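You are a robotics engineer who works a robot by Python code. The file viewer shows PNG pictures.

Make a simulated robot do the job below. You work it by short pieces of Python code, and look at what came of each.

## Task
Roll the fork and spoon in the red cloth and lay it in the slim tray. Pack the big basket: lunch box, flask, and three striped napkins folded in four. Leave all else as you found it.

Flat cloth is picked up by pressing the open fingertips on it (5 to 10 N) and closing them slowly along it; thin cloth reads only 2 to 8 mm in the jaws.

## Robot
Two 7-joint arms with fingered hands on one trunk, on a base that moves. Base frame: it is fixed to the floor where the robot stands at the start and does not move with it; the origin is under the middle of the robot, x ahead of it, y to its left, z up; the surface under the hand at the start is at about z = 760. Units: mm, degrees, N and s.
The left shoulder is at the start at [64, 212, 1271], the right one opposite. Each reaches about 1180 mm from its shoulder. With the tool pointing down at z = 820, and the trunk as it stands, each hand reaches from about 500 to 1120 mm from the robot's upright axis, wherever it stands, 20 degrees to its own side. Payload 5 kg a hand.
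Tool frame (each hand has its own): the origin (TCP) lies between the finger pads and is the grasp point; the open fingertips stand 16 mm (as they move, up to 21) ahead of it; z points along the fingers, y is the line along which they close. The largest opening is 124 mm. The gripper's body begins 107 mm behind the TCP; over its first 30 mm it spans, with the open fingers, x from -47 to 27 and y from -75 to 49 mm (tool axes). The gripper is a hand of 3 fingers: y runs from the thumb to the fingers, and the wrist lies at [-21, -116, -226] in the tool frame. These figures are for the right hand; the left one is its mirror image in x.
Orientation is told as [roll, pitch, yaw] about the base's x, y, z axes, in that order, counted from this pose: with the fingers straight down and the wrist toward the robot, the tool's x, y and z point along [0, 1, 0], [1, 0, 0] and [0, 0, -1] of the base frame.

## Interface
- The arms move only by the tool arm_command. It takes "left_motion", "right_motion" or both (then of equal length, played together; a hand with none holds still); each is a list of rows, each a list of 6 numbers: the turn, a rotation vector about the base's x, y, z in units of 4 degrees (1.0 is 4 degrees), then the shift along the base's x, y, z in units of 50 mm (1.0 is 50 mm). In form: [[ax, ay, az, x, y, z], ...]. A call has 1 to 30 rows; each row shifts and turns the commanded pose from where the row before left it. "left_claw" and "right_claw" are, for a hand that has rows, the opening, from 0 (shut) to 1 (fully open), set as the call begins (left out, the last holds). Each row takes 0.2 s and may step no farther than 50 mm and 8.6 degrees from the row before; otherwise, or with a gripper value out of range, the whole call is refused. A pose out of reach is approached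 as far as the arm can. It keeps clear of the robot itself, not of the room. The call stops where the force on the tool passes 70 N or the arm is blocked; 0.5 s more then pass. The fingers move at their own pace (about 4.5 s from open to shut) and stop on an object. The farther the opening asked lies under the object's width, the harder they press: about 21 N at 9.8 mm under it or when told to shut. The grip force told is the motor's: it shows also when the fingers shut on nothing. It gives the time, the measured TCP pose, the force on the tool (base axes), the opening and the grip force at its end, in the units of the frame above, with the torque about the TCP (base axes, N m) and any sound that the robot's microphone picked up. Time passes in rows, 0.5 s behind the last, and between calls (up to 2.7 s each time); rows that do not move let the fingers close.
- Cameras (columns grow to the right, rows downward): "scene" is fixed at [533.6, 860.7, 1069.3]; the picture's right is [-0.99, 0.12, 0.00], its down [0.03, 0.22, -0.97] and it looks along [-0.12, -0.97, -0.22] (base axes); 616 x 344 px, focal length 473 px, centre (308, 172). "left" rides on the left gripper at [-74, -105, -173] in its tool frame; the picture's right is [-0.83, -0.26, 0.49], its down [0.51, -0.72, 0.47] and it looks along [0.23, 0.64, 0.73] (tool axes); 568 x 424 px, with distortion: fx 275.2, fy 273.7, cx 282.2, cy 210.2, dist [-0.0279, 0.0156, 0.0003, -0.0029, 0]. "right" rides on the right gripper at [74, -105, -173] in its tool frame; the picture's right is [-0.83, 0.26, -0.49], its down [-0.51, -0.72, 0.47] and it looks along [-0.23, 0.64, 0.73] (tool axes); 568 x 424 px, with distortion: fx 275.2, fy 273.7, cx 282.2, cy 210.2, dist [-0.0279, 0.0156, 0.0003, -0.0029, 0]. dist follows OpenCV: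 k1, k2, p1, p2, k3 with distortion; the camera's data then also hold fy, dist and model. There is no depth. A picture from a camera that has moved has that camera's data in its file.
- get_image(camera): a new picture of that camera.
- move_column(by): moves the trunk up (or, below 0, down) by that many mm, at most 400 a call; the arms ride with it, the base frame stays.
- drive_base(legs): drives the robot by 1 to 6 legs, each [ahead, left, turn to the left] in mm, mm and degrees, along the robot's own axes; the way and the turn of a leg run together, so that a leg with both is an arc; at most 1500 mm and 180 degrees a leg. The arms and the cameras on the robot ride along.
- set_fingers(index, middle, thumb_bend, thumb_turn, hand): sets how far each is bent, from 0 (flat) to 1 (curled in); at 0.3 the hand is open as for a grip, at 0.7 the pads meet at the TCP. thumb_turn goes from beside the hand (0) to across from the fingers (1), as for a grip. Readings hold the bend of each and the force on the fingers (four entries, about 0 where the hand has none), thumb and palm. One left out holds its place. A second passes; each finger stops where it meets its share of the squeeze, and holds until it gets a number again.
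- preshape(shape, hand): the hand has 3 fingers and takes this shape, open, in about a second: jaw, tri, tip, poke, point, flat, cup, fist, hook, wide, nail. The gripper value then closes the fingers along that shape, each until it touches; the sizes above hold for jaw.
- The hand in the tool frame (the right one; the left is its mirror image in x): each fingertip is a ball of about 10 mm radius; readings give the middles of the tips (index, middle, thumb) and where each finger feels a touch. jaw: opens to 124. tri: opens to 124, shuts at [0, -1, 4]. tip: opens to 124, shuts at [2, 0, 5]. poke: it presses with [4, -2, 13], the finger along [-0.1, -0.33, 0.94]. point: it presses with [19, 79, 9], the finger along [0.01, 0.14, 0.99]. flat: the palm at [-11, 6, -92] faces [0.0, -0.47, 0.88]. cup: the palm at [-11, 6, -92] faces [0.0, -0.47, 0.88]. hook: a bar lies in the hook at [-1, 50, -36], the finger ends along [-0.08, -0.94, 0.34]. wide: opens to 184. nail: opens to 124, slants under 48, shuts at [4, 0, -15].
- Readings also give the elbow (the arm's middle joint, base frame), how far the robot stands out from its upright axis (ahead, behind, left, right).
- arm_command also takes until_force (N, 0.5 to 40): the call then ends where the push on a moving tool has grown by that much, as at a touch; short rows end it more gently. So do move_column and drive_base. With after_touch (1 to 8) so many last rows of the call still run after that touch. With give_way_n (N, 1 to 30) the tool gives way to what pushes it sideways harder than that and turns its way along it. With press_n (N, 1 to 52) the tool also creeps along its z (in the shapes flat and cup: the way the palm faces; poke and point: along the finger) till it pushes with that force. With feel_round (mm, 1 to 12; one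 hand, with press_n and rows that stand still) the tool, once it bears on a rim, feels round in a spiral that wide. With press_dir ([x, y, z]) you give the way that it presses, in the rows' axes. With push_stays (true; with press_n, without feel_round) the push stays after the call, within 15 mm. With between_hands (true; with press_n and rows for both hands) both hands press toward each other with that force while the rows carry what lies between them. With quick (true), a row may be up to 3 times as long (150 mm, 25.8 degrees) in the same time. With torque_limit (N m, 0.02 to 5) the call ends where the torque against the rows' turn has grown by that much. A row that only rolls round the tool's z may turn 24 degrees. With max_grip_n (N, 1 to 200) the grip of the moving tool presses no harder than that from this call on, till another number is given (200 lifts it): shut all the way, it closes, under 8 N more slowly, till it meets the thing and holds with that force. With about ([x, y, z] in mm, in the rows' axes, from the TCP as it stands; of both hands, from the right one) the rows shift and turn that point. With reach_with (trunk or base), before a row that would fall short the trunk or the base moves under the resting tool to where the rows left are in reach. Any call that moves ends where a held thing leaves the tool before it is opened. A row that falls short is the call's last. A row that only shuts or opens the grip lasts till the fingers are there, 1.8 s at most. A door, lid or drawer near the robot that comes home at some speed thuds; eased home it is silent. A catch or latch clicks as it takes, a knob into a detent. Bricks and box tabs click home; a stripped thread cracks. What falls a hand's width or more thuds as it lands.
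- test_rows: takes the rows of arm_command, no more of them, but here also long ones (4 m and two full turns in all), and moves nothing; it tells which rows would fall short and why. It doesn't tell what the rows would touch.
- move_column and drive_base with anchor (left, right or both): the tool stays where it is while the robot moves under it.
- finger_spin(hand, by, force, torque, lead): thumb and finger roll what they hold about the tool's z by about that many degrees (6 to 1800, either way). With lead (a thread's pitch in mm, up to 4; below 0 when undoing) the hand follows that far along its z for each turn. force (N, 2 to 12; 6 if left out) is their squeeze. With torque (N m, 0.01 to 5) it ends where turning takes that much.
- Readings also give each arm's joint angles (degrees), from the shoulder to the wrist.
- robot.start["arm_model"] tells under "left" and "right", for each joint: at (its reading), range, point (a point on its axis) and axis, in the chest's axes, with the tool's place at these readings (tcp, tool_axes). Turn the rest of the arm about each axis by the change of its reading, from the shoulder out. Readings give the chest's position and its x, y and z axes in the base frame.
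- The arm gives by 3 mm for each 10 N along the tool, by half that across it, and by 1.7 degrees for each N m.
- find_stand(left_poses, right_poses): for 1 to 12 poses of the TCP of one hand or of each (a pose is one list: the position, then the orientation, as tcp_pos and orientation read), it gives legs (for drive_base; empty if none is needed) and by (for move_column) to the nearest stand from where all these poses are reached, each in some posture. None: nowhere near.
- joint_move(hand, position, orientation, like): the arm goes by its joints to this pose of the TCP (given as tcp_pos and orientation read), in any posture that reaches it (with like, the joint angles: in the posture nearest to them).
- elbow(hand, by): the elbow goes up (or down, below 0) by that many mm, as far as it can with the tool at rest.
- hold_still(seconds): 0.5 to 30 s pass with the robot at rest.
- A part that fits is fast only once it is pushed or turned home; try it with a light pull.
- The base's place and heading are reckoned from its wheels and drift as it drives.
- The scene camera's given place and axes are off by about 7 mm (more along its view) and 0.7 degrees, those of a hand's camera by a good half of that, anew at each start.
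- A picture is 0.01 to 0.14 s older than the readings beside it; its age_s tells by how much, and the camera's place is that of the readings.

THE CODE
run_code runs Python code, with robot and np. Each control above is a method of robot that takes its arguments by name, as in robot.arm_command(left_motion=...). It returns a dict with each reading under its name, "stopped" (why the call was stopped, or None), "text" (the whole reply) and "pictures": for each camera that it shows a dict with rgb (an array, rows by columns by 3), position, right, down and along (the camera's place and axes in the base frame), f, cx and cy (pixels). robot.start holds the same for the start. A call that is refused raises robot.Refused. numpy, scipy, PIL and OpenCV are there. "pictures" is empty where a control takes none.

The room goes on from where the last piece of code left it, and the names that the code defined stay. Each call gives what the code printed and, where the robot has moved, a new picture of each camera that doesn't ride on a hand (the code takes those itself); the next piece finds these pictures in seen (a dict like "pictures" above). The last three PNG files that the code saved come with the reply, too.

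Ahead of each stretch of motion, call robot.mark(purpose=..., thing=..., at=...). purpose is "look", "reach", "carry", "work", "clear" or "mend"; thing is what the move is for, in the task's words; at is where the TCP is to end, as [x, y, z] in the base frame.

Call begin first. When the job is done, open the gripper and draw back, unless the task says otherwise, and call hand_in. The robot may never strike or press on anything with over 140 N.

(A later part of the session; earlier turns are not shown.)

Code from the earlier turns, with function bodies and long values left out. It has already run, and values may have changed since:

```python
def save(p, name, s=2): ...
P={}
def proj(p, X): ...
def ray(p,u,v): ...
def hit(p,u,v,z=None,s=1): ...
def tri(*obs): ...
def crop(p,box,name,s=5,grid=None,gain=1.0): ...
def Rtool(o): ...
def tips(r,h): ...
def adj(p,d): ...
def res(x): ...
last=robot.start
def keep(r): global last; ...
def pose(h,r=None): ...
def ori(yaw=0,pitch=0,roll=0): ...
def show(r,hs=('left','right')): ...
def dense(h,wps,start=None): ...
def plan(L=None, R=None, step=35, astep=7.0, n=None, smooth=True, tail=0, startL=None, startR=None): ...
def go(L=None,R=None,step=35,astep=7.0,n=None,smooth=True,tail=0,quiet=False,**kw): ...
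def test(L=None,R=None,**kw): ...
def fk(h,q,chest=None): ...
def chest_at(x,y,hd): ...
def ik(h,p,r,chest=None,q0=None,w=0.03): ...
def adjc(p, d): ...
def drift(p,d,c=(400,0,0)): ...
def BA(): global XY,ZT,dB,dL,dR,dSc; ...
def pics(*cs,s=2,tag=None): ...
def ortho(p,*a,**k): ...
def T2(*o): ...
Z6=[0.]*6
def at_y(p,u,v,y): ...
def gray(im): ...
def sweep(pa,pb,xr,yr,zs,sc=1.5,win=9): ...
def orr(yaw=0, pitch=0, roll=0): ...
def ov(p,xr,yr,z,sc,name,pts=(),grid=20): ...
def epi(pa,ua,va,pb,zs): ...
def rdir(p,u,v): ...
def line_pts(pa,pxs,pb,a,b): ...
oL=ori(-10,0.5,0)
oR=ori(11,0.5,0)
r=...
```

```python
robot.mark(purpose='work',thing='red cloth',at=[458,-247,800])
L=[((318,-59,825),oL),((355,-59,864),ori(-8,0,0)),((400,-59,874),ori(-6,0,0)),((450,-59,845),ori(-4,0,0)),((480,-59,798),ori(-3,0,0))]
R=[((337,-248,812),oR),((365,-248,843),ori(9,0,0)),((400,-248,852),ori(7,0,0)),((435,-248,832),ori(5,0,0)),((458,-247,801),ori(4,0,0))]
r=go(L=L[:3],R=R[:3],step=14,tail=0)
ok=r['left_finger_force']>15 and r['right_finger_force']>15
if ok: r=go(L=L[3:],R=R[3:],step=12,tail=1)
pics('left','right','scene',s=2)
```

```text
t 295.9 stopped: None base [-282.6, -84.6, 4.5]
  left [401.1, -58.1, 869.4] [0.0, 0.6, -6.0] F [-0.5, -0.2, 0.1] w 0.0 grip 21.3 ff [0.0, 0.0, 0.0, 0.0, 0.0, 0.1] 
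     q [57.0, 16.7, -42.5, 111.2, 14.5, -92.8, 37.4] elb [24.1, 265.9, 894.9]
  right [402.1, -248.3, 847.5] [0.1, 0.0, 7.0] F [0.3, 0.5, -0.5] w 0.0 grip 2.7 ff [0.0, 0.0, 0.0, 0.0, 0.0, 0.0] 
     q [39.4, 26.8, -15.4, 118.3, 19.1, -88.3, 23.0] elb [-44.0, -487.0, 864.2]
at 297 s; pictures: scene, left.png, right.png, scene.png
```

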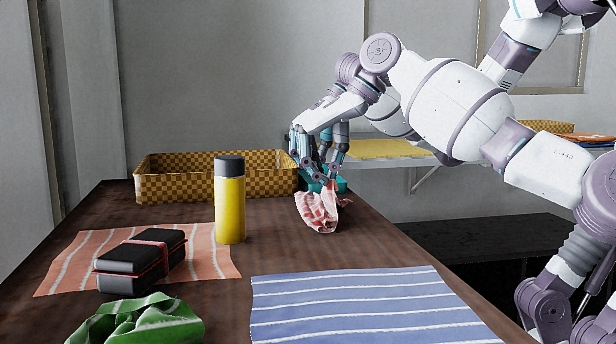

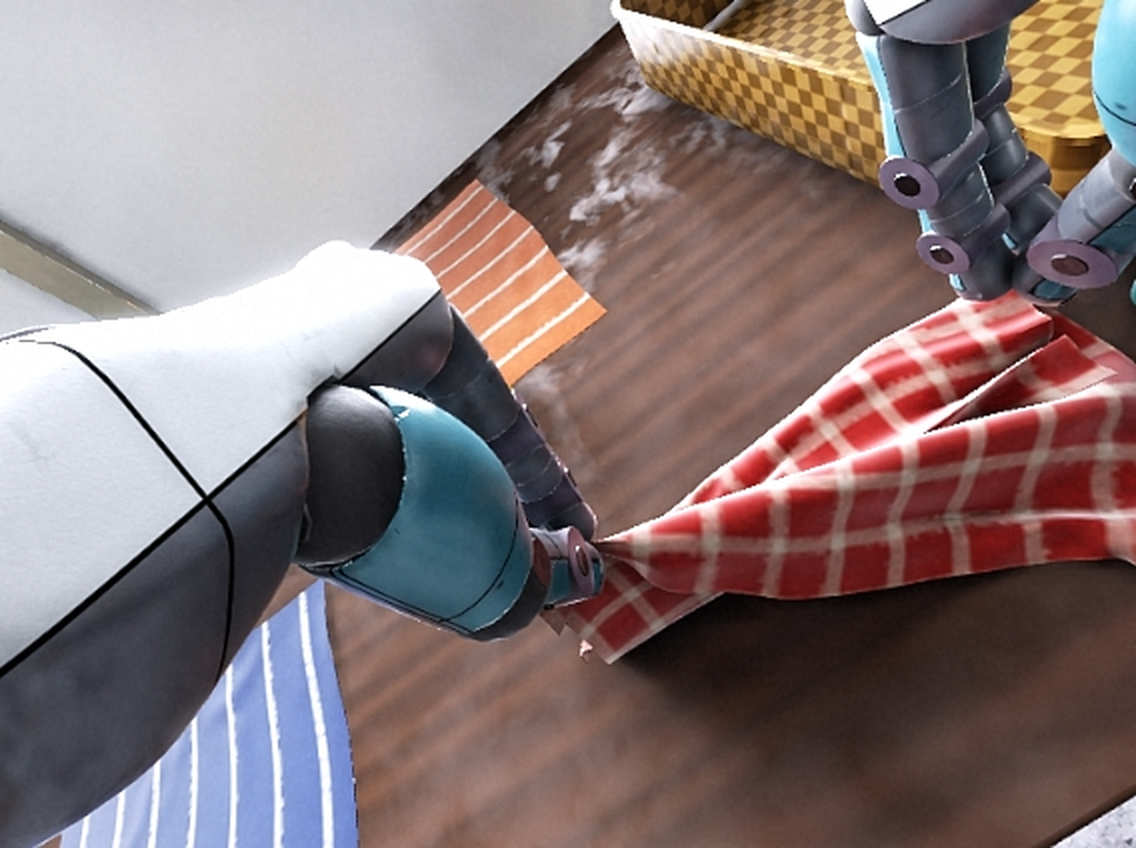

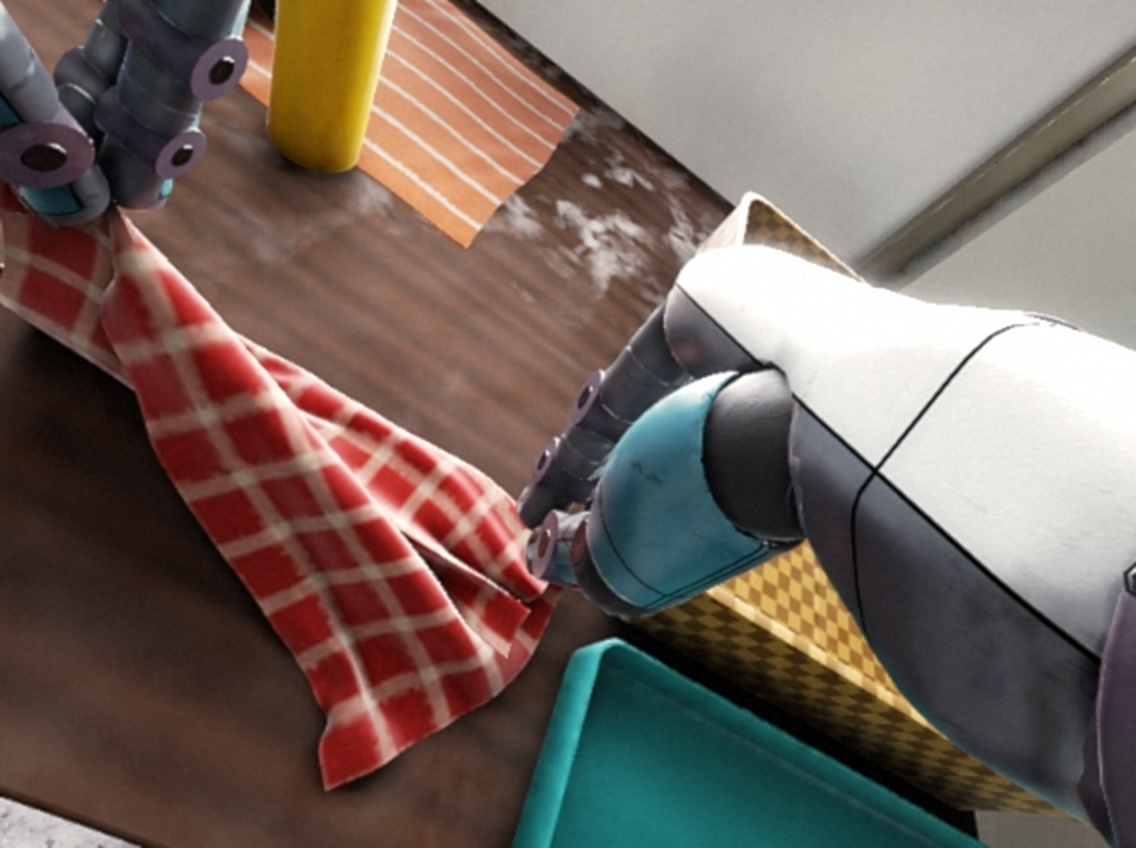

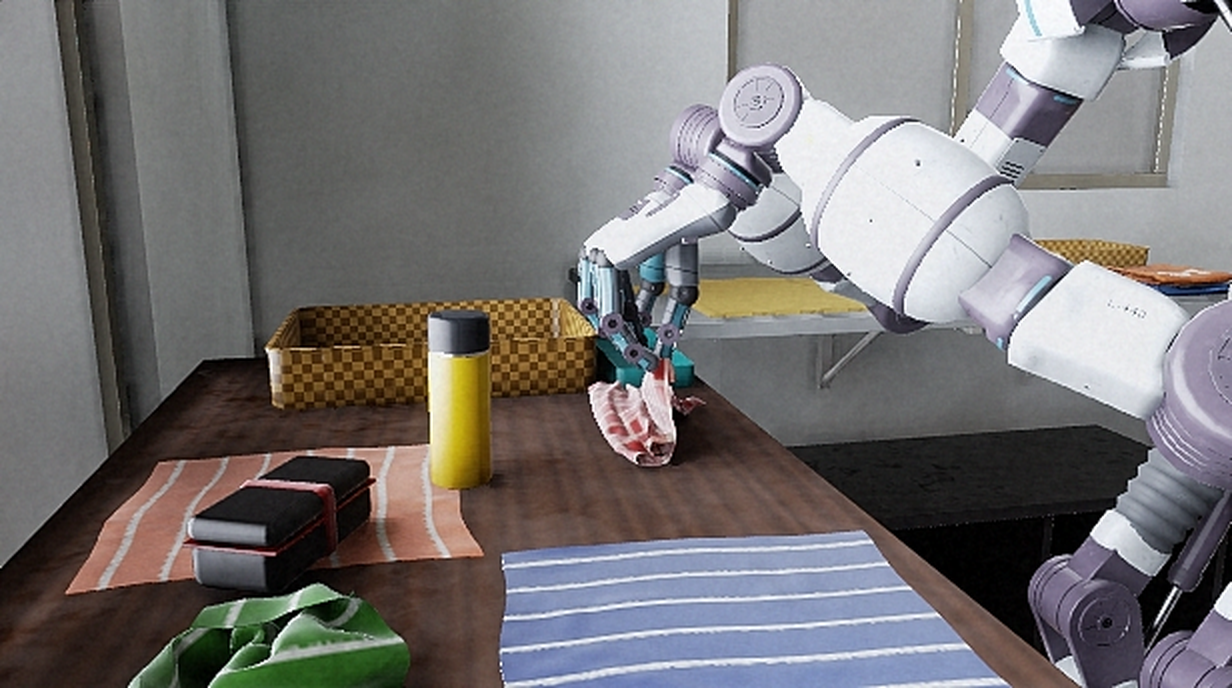

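```python
ov(P['right'],(270,500),(-310,0),770,3.3,'oR.png')
ov(P['left'],(270,500),(-310,0),770,3.3,'oL.png')
crop(P['scene'],(285,170,360,240),'c2.png',12,grid=10,gain=1.1)
```

```text
at 297 s; pictures: oR.png, oL.png, c2.png
```

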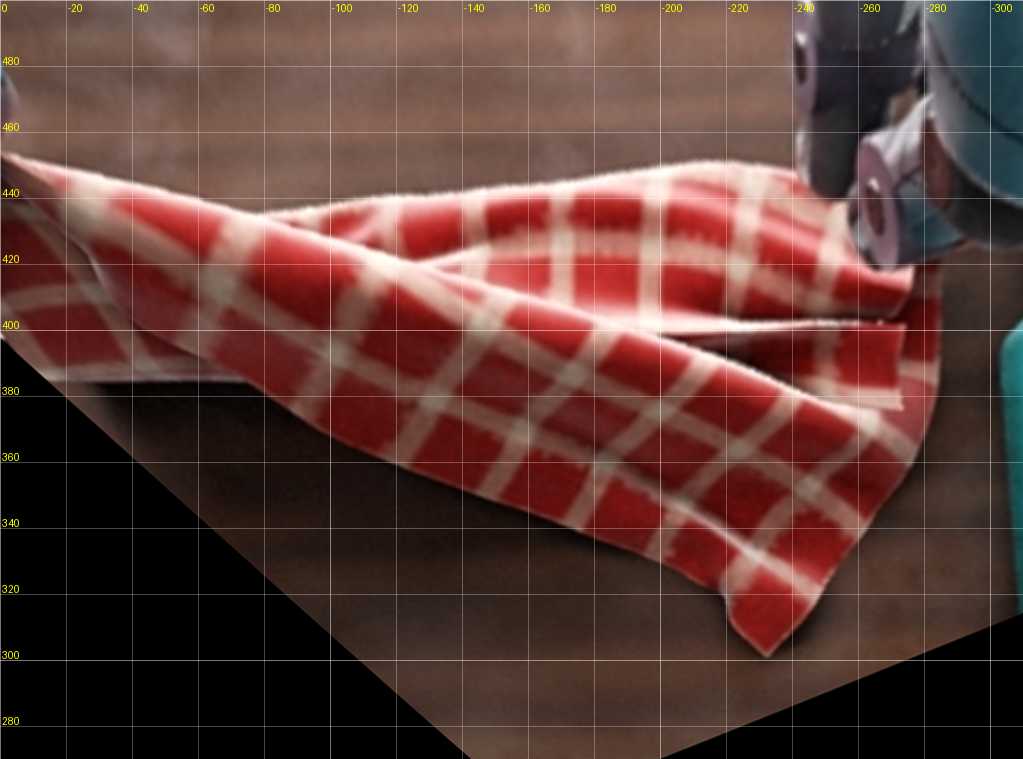

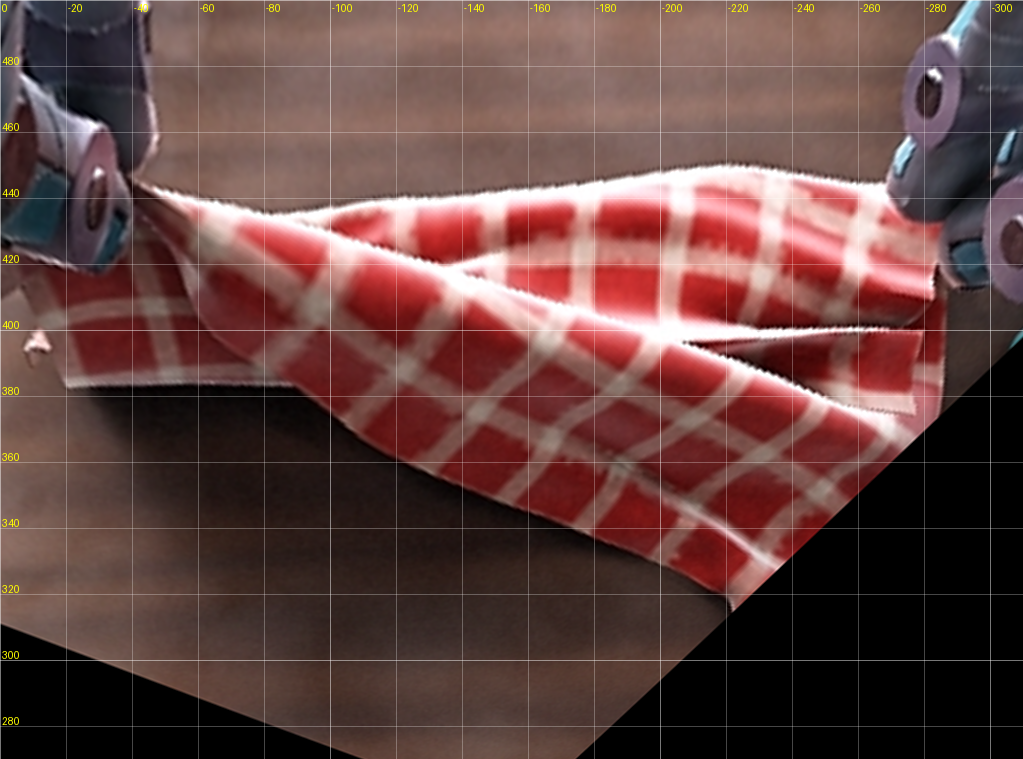

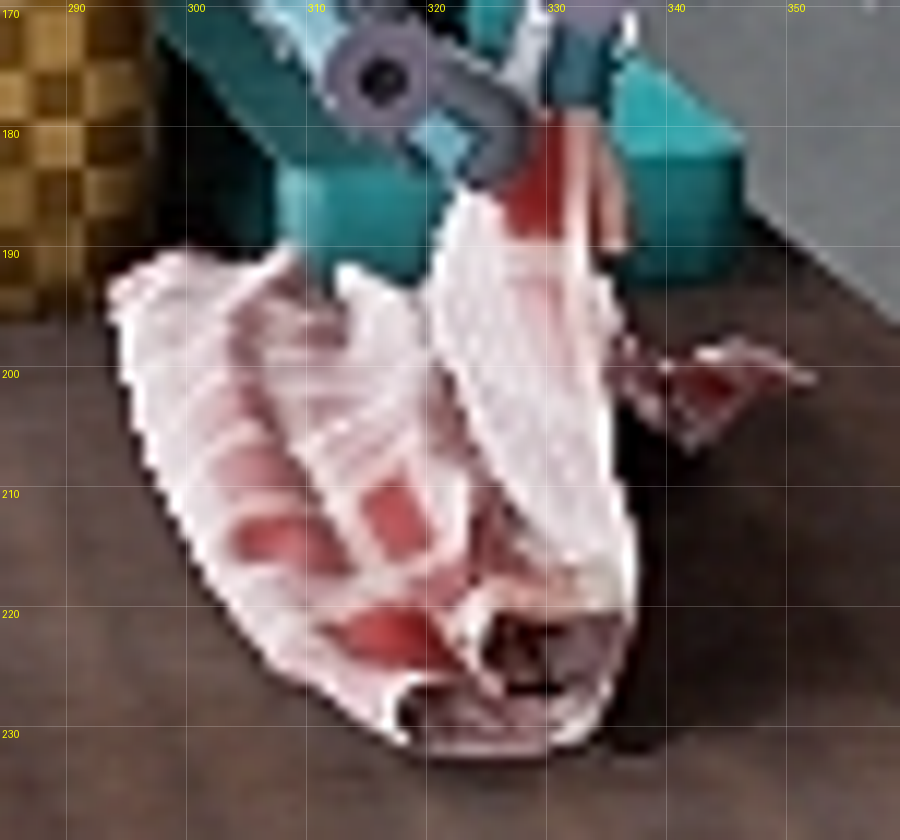

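```python
robot.mark(purpose='mend',thing='red cloth',at=[325,-243,815])
r=go(L=[((350,-62,852),ori(-10,0,0)),((308,-64,812),ori(-12,0,0))],R=[((360,-245,842),ori(6,0,0)),((326,-243,815),ori(5,0.3,0))],step=18,tail=1,right_claw=0.36)
pics('left','right','scene',s=0)
T=tips(last,'right')
ov(P['right'],(250,500),(-310,0),766,3.3,'oR.png',T)
ov(P['left'],(250,500),(-310,0),766,3.3,'oL.png',T)
save(P['left'],'left.png',2)
```

```text
t 298.8 stopped: None base [-282.6, -84.6, 4.5]
  left [308.0, -64.1, 811.8] [0.2, 0.0, -12.0] F [-0.2, -0.3, 0.1] w 0.0 grip 21.0 ff [0.1, 0.1, 0.1, 0.0, 0.0, 0.0] 
     q [47.3, 22.2, -46.4, 120.7, 11.5, -88.2, 37.3] elb [-53.0, 302.2, 865.0]
  right [325.6, -243.6, 814.3] [-0.2, 0.0, 4.9] F [0.4, 0.0, -0.7] w 41.1 grip 0.1 ff [0.0, 0.1, 0.1, 0.0, 0.0, 0.0] 
     q [29.3, 27.5, -15.5, 126.7, 13.7, -87.5, 27.3] elb [-118.1, -497.8, 846.9]
at 299 s; pictures: scene, oR.png, oL.png, left.png
```

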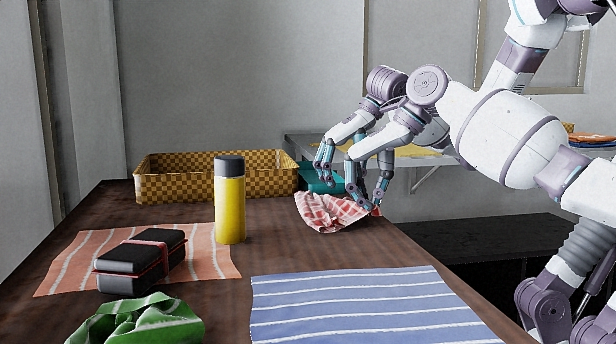

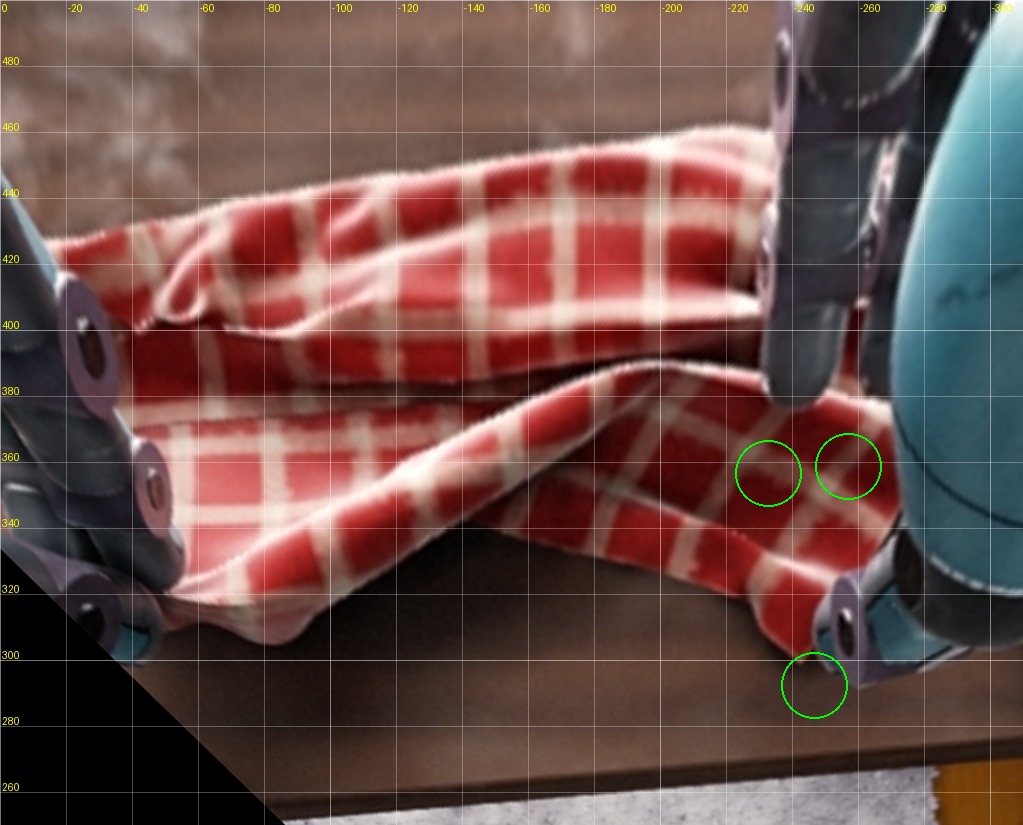

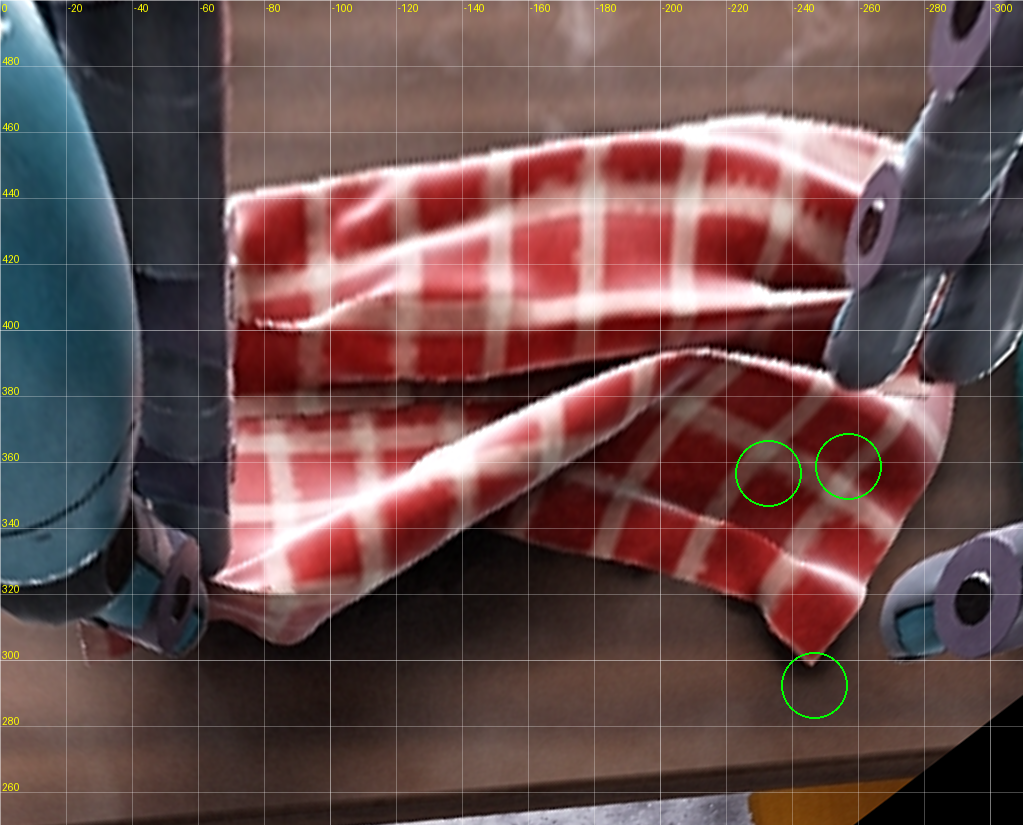

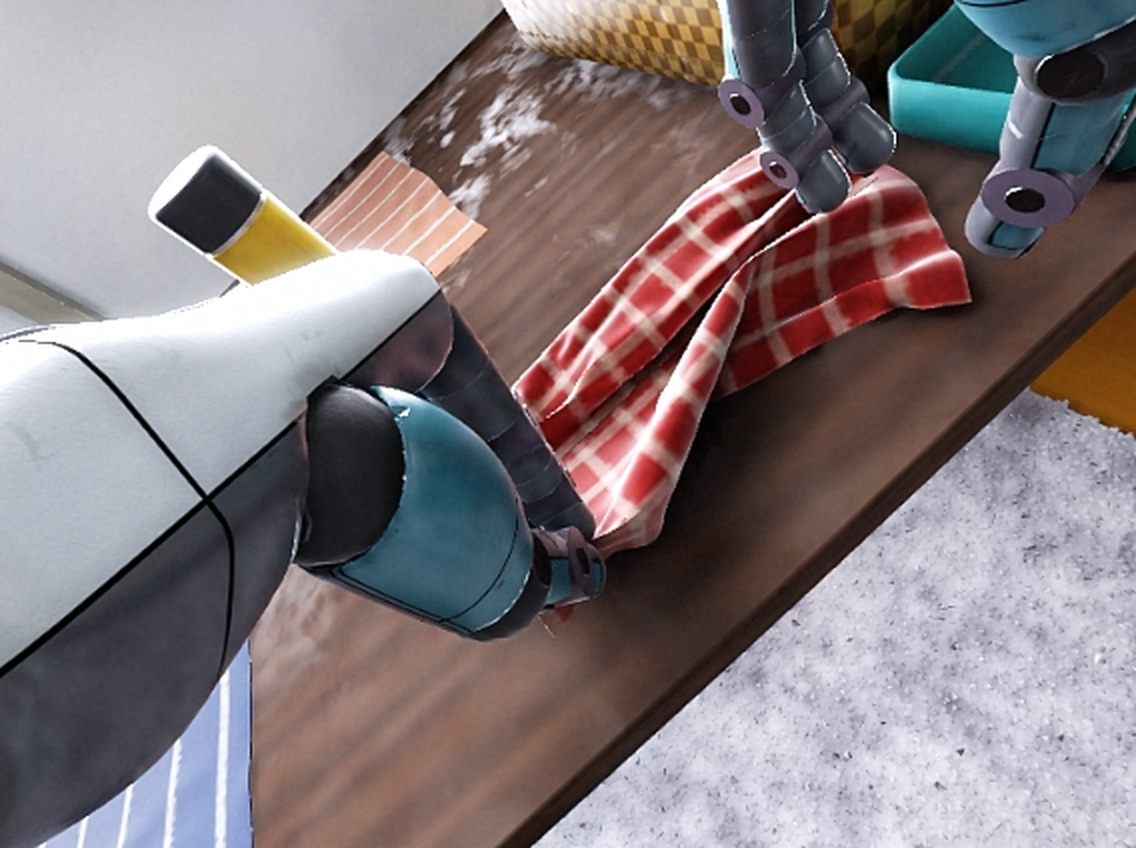

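```python
oR=ori(-15,0.9,0)
robot.mark(purpose='reach',thing='red cloth',at=[328,-240,777])
r=go(L=[((307,-62,811),ori(-22,0,0)),((306,-62,810),ori(-25,0,0))],R=[((327,-241,800),oR),((328,-240,777.5),oR)],step=[10,11],astep=8,right_claw=0.31,quiet=True)
r=keep(robot.arm_command(right_motion=[Z6]*3,press_n=8)); show(r,['right'])
r=keep(robot.arm_command(right_motion=[Z6]*9,right_claw=0,press_n=8)); show(r,['right'])
r=go(R=[(332,-243,803)],step=9,tail=3)
pics('left','right','scene',s=2)
```

```text
t 301.1 stopped: None base [-282.7, -84.6, 4.5]
  right [328.4, -240.4, 776.8] [0.2, 0.3, -15.2] F [0.0, -0.7, 8.5] w 38.7 grip 0.0 ff [6.2, 0.0, 0.1, 0.1, 0.4, 0.1] 
     q [27.7, 20.1, -17.4, 123.2, -3.3, -91.8, 41.3] elb [-133.1, -440.8, 822.0]
t 305.1 stopped: None base [-282.7, -84.6, 4.5]
  right [328.0, -240.5, 777.2] [0.0, 0.8, -15.1] F [-0.6, -0.9, 8.1] w 0.0 grip 21.4 ff [0.0, 0.1, 0.0, 0.0, 3.0, 0.0] 
     q [27.9, 20.1, -17.3, 123.1, -3.0, -92.4, 41.1] elb [-131.1, -440.9, 821.9]
t 306.4 stopped: None base [-282.7, -84.6, 4.5]
  right [331.3, -242.5, 799.0] [0.0, 0.9, -15.1] F [-0.2, 0.4, -0.5] w 0.0 grip 21.9 ff [0.0, 0.1, 0.0, 0.0, 0.1, 0.0] 
     q [29.5, 20.0, -16.6, 124.5, -2.0, -95.2, 40.1] elb [-118.2, -439.9, 824.0]
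at 307 s; pictures: scene, left.png, right.png, scene.png
```

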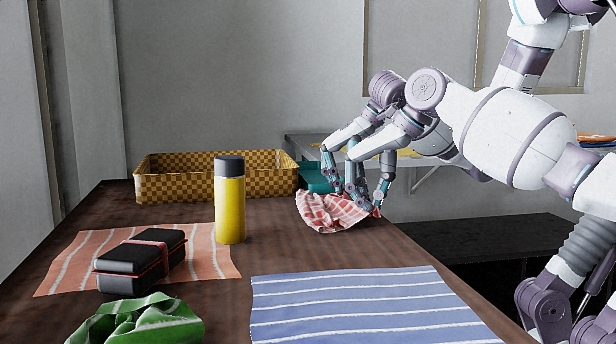

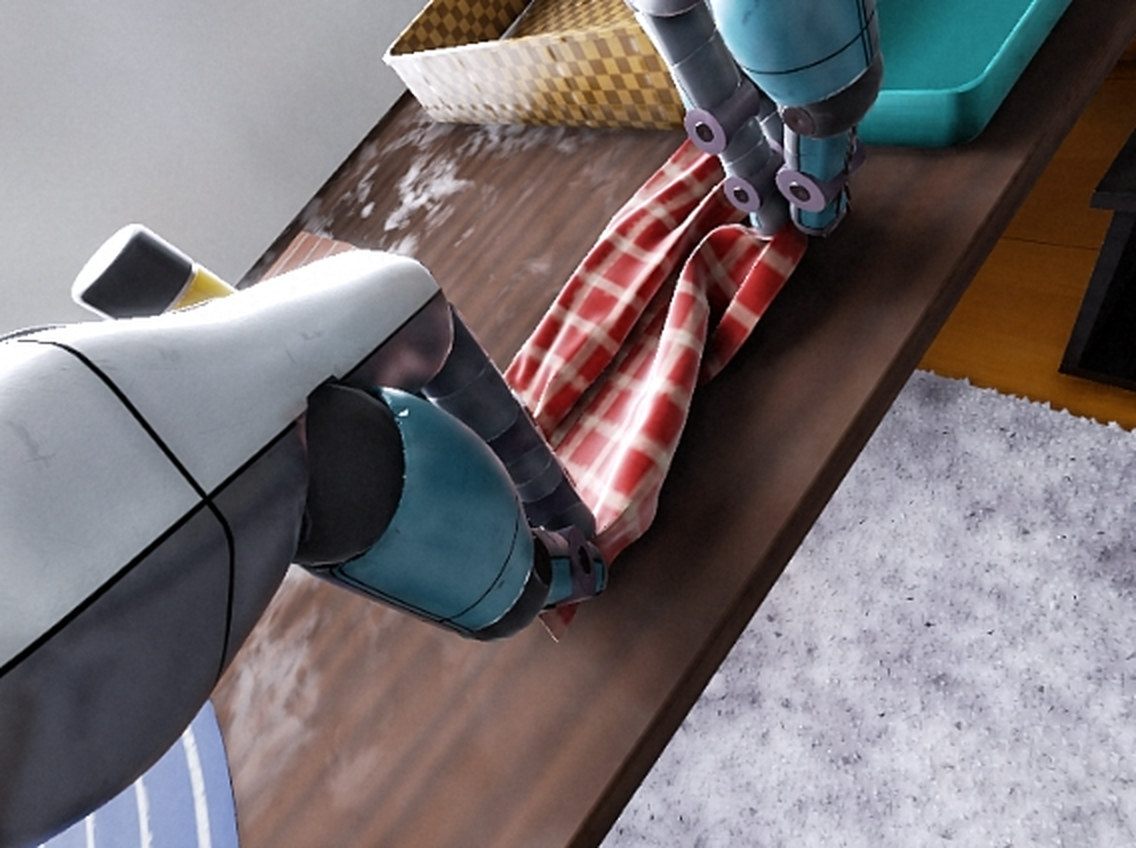

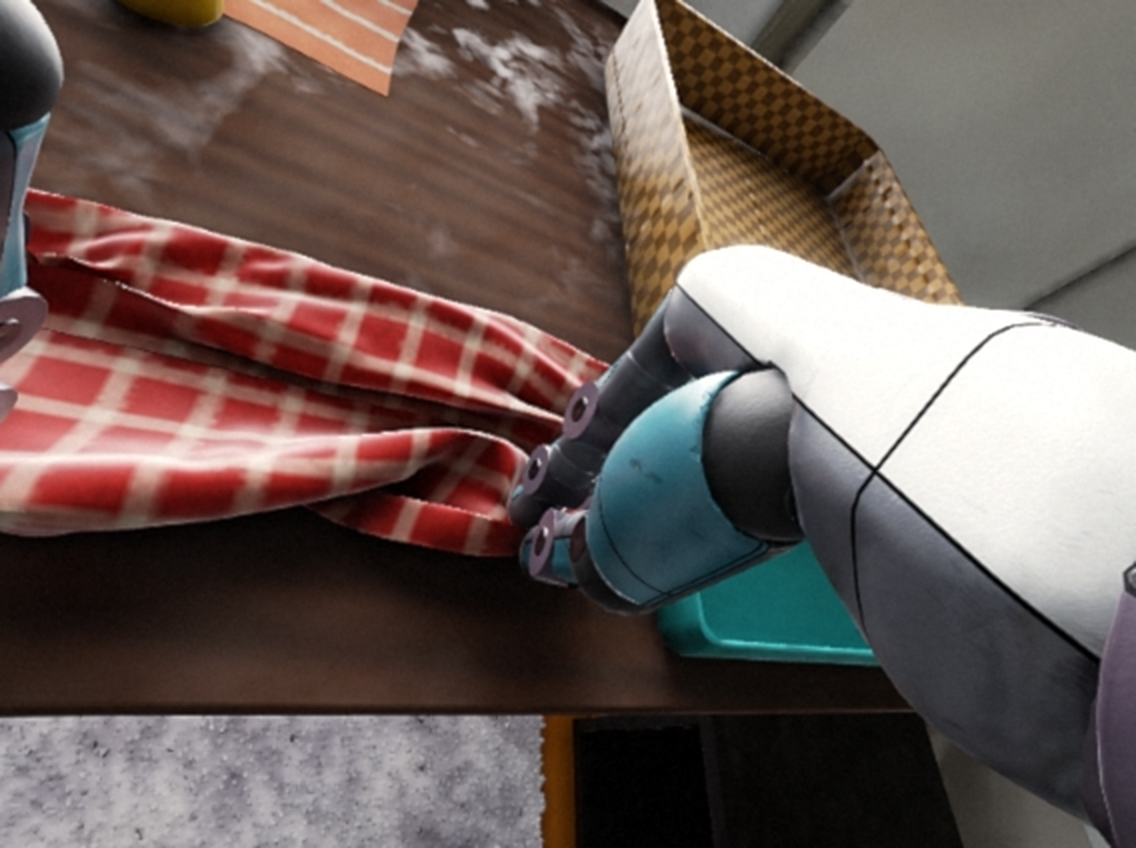

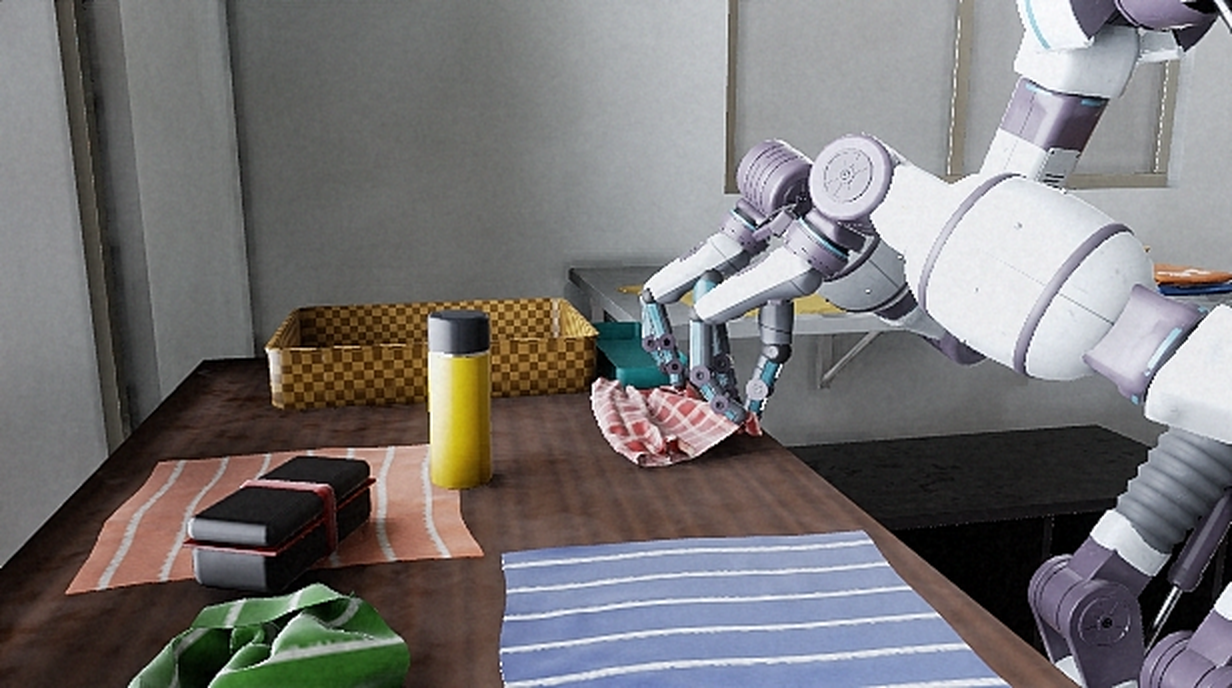

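```python
robot.mark(purpose='work',thing='red cloth',at=[458,-260,800])
L=[((310,-48,826),ori(-16,0,0)),((355,-46,864),ori(-9,0,0)),((400,-46,873),ori(-6,0,0))]
R=[((330,-261,822),ori(-4,0,0)),((367,-262,845),ori(4,0,0)),((402,-262,852),ori(7,0,0))]
r=go(L=L,R=R,step=[9,13,13],astep=5,tail=1)
pics('left','right','scene',s=2)
```

```text
t 310.4 stopped: None base [-282.7, -84.6, 4.5]
  left [399.5, -46.1, 873.5] [0.2, 0.4, -6.1] F [-0.2, -1.1, -0.1] w 0.0 grip 21.3 ff [0.0, 0.0, 0.0, 0.0, 0.0, 0.1] 
     q [57.2, 18.3, -42.4, 112.1, 15.6, -92.6, 37.5] elb [22.9, 278.9, 899.2]
  right [401.8, -261.2, 851.9] [-0.1, 0.3, 6.9] F [0.1, 1.2, 0.0] w 0.0 grip 20.7 ff [0.0, 0.0, 0.0, 0.1, 0.0, 0.0] 
     q [39.0, 26.7, -13.5, 118.4, 19.9, -88.9, 21.4] elb [-47.1, -488.0, 864.1]
at 311 s; pictures: scene, left.png, right.png, scene.png
```

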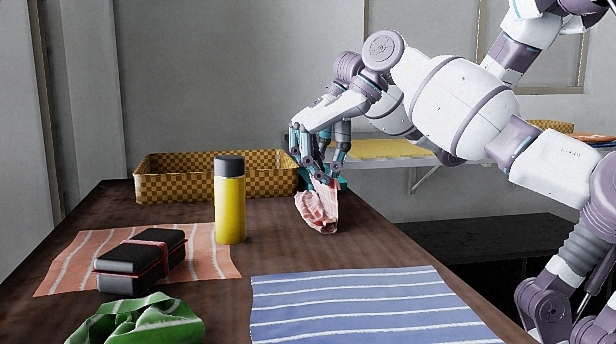

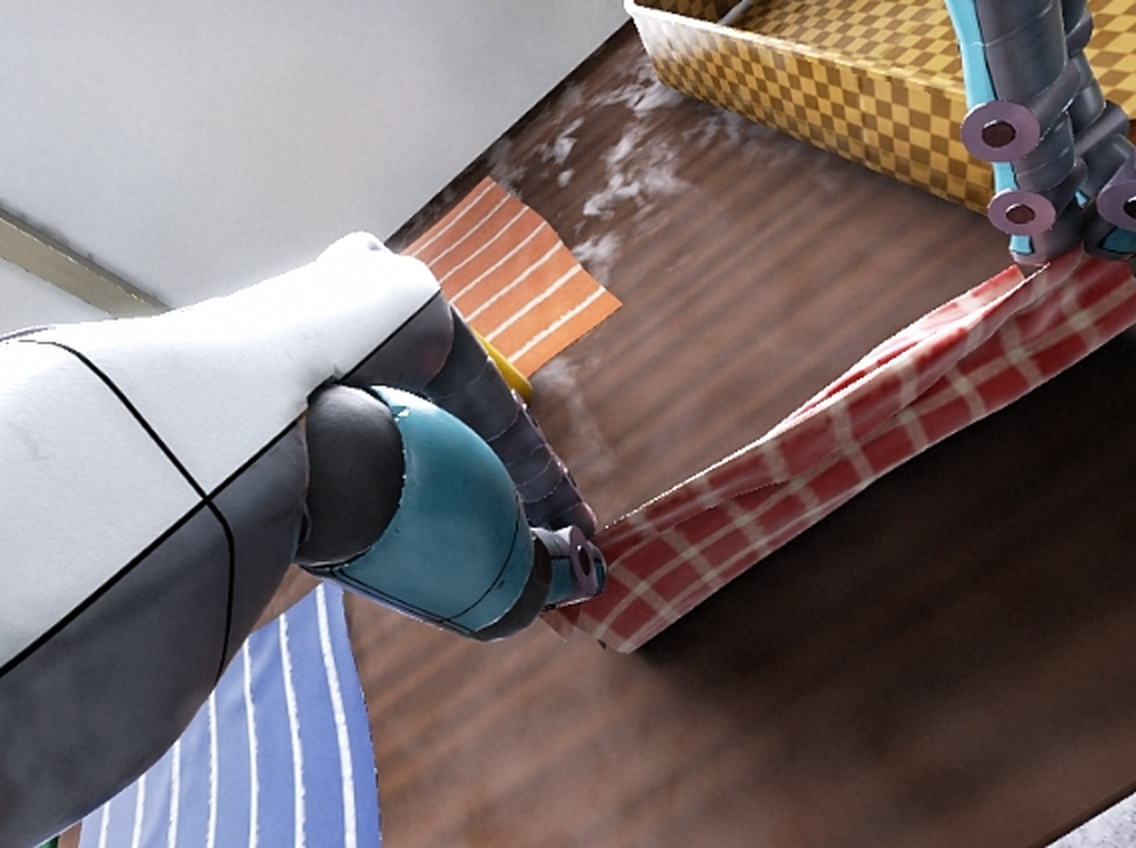

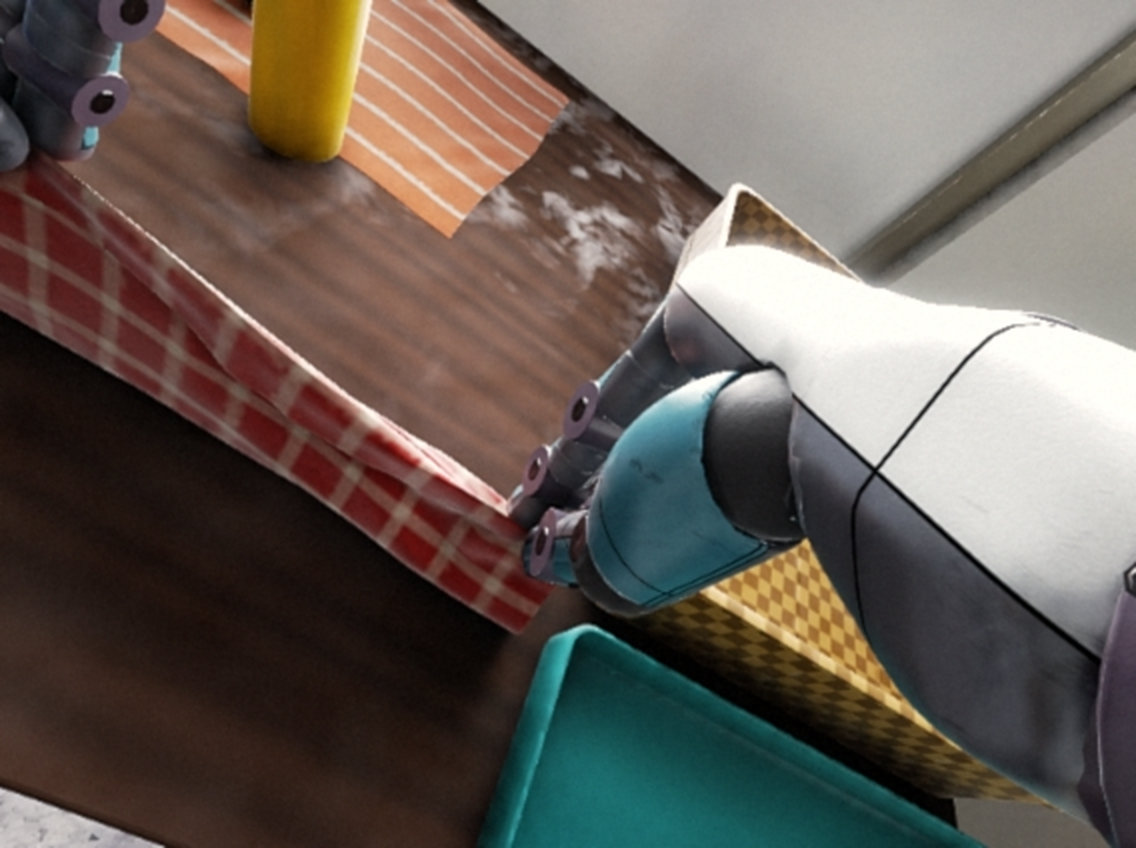

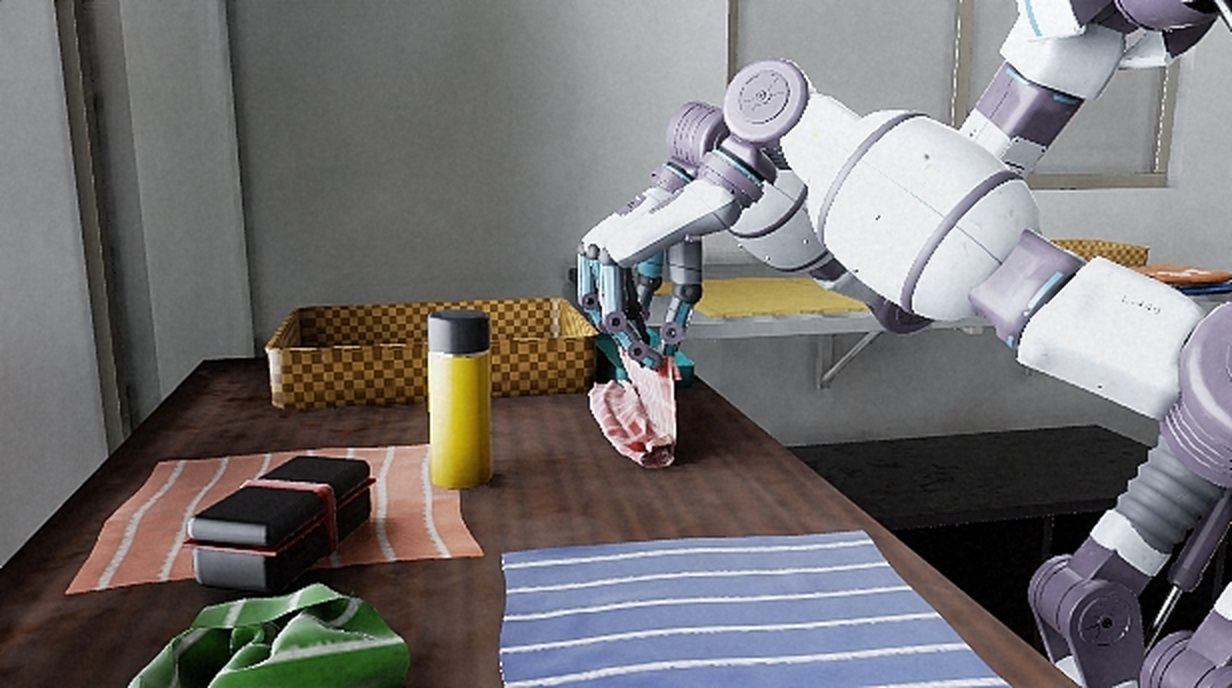

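```python
L=[((448,-46,848),ori(-6,0,0)),((479,-46,799),ori(-8,0,0))]
R=[((438,-261,833),ori(8,0,0)),((462,-260,800),ori(8,0,0))]
r=go(L=L,R=R,step=11,tail=1)
pics('left','right','scene',s=2)
crop(P['scene'],(265,175,350,245),'c2.png',12,grid=10,gain=1.1)
```

```text
t 316.8 stopped: None base [-282.7, -84.6, 4.5]
  left [479.5, -45.9, 798.5] [-0.1, -0.4, -7.8] F [-0.3, -1.6, 0.4] w 0.0 grip 21.4 ff [0.1, 0.1, 0.0, 0.0, 0.0, 0.0] 
     q [58.8, 16.2, -43.4, 96.1, 15.8, -78.2, 33.0] elb [36.9, 261.9, 901.9]
  right [462.4, -260.7, 799.7] [-0.1, 0.0, 7.8] F [0.3, 2.2, -0.8] w 0.0 grip 21.1 ff [0.1, 0.1, 0.1, 0.1, 0.0, 0.0] 
     q [42.1, 24.8, -15.4, 106.5, 19.2, -80.1, 17.8] elb [-23.9, -471.0, 865.1]
at 318 s; pictures: scene, right.png, scene.png, c2.png
```

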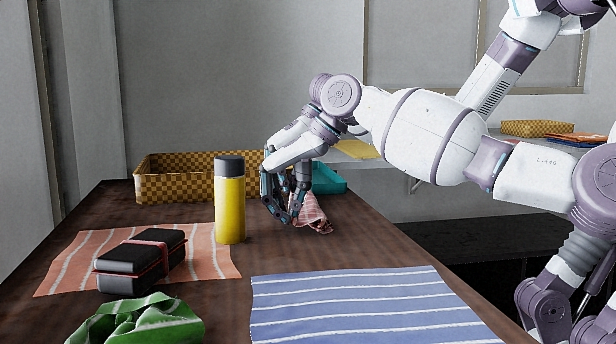

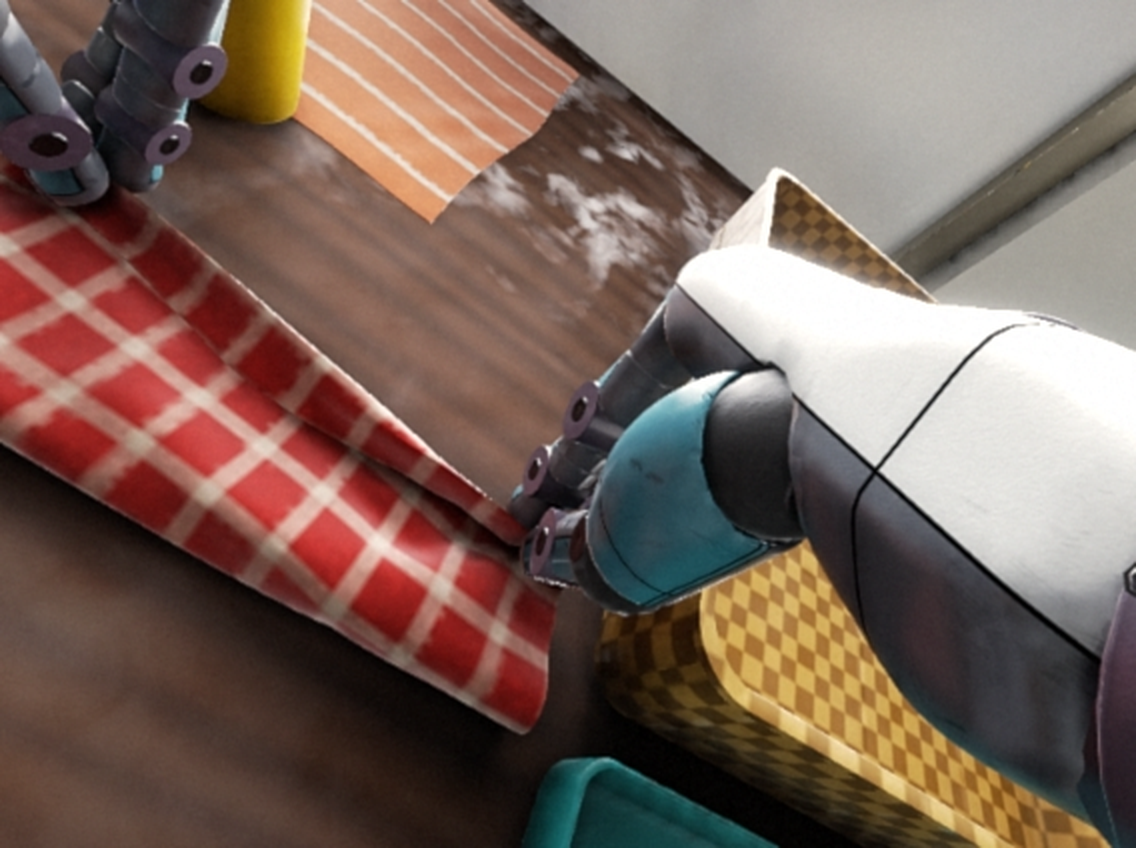

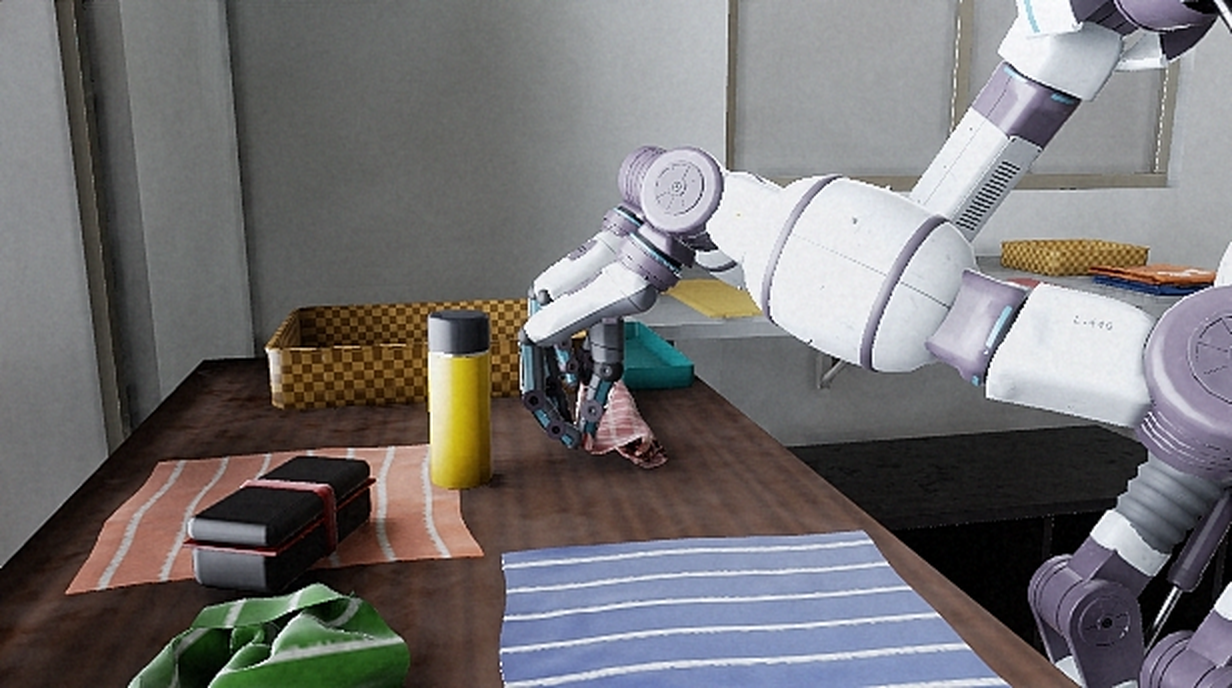

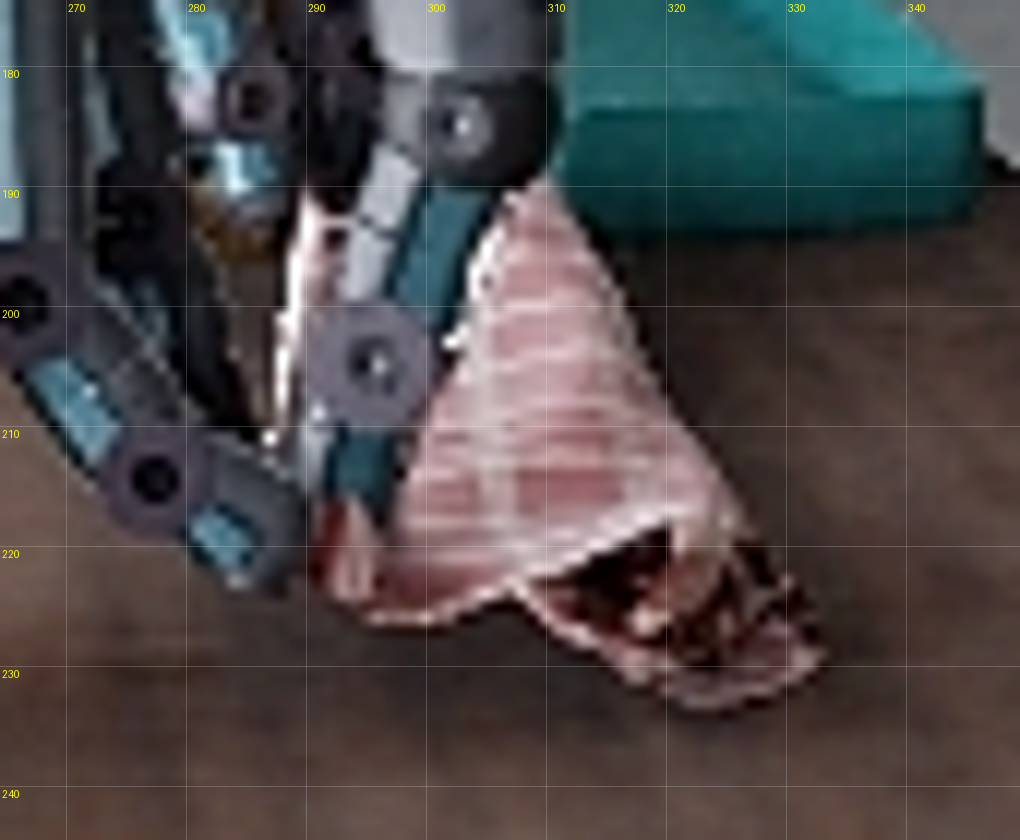

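```python
save(P['left'],'left.png',2)
ov(P['right'],(340,520),(-310,10),785,3.3,'oR.png')
ov(P['left'],(340,520),(-310,10),785,3.3,'oL.png')
for u,v,z in ((332.5,229.5,767),(323,233,763),(309,190,790),(320,217,795)): print(hit(P['scene'],u,v,z).round(0))
```

```text
[392. -21. 767.]
[412. -14. 763.]
[ 410. -253.  790.]
[417. -17. 795.]
at 318 s; pictures: left.png, oR.png, oL.png
```

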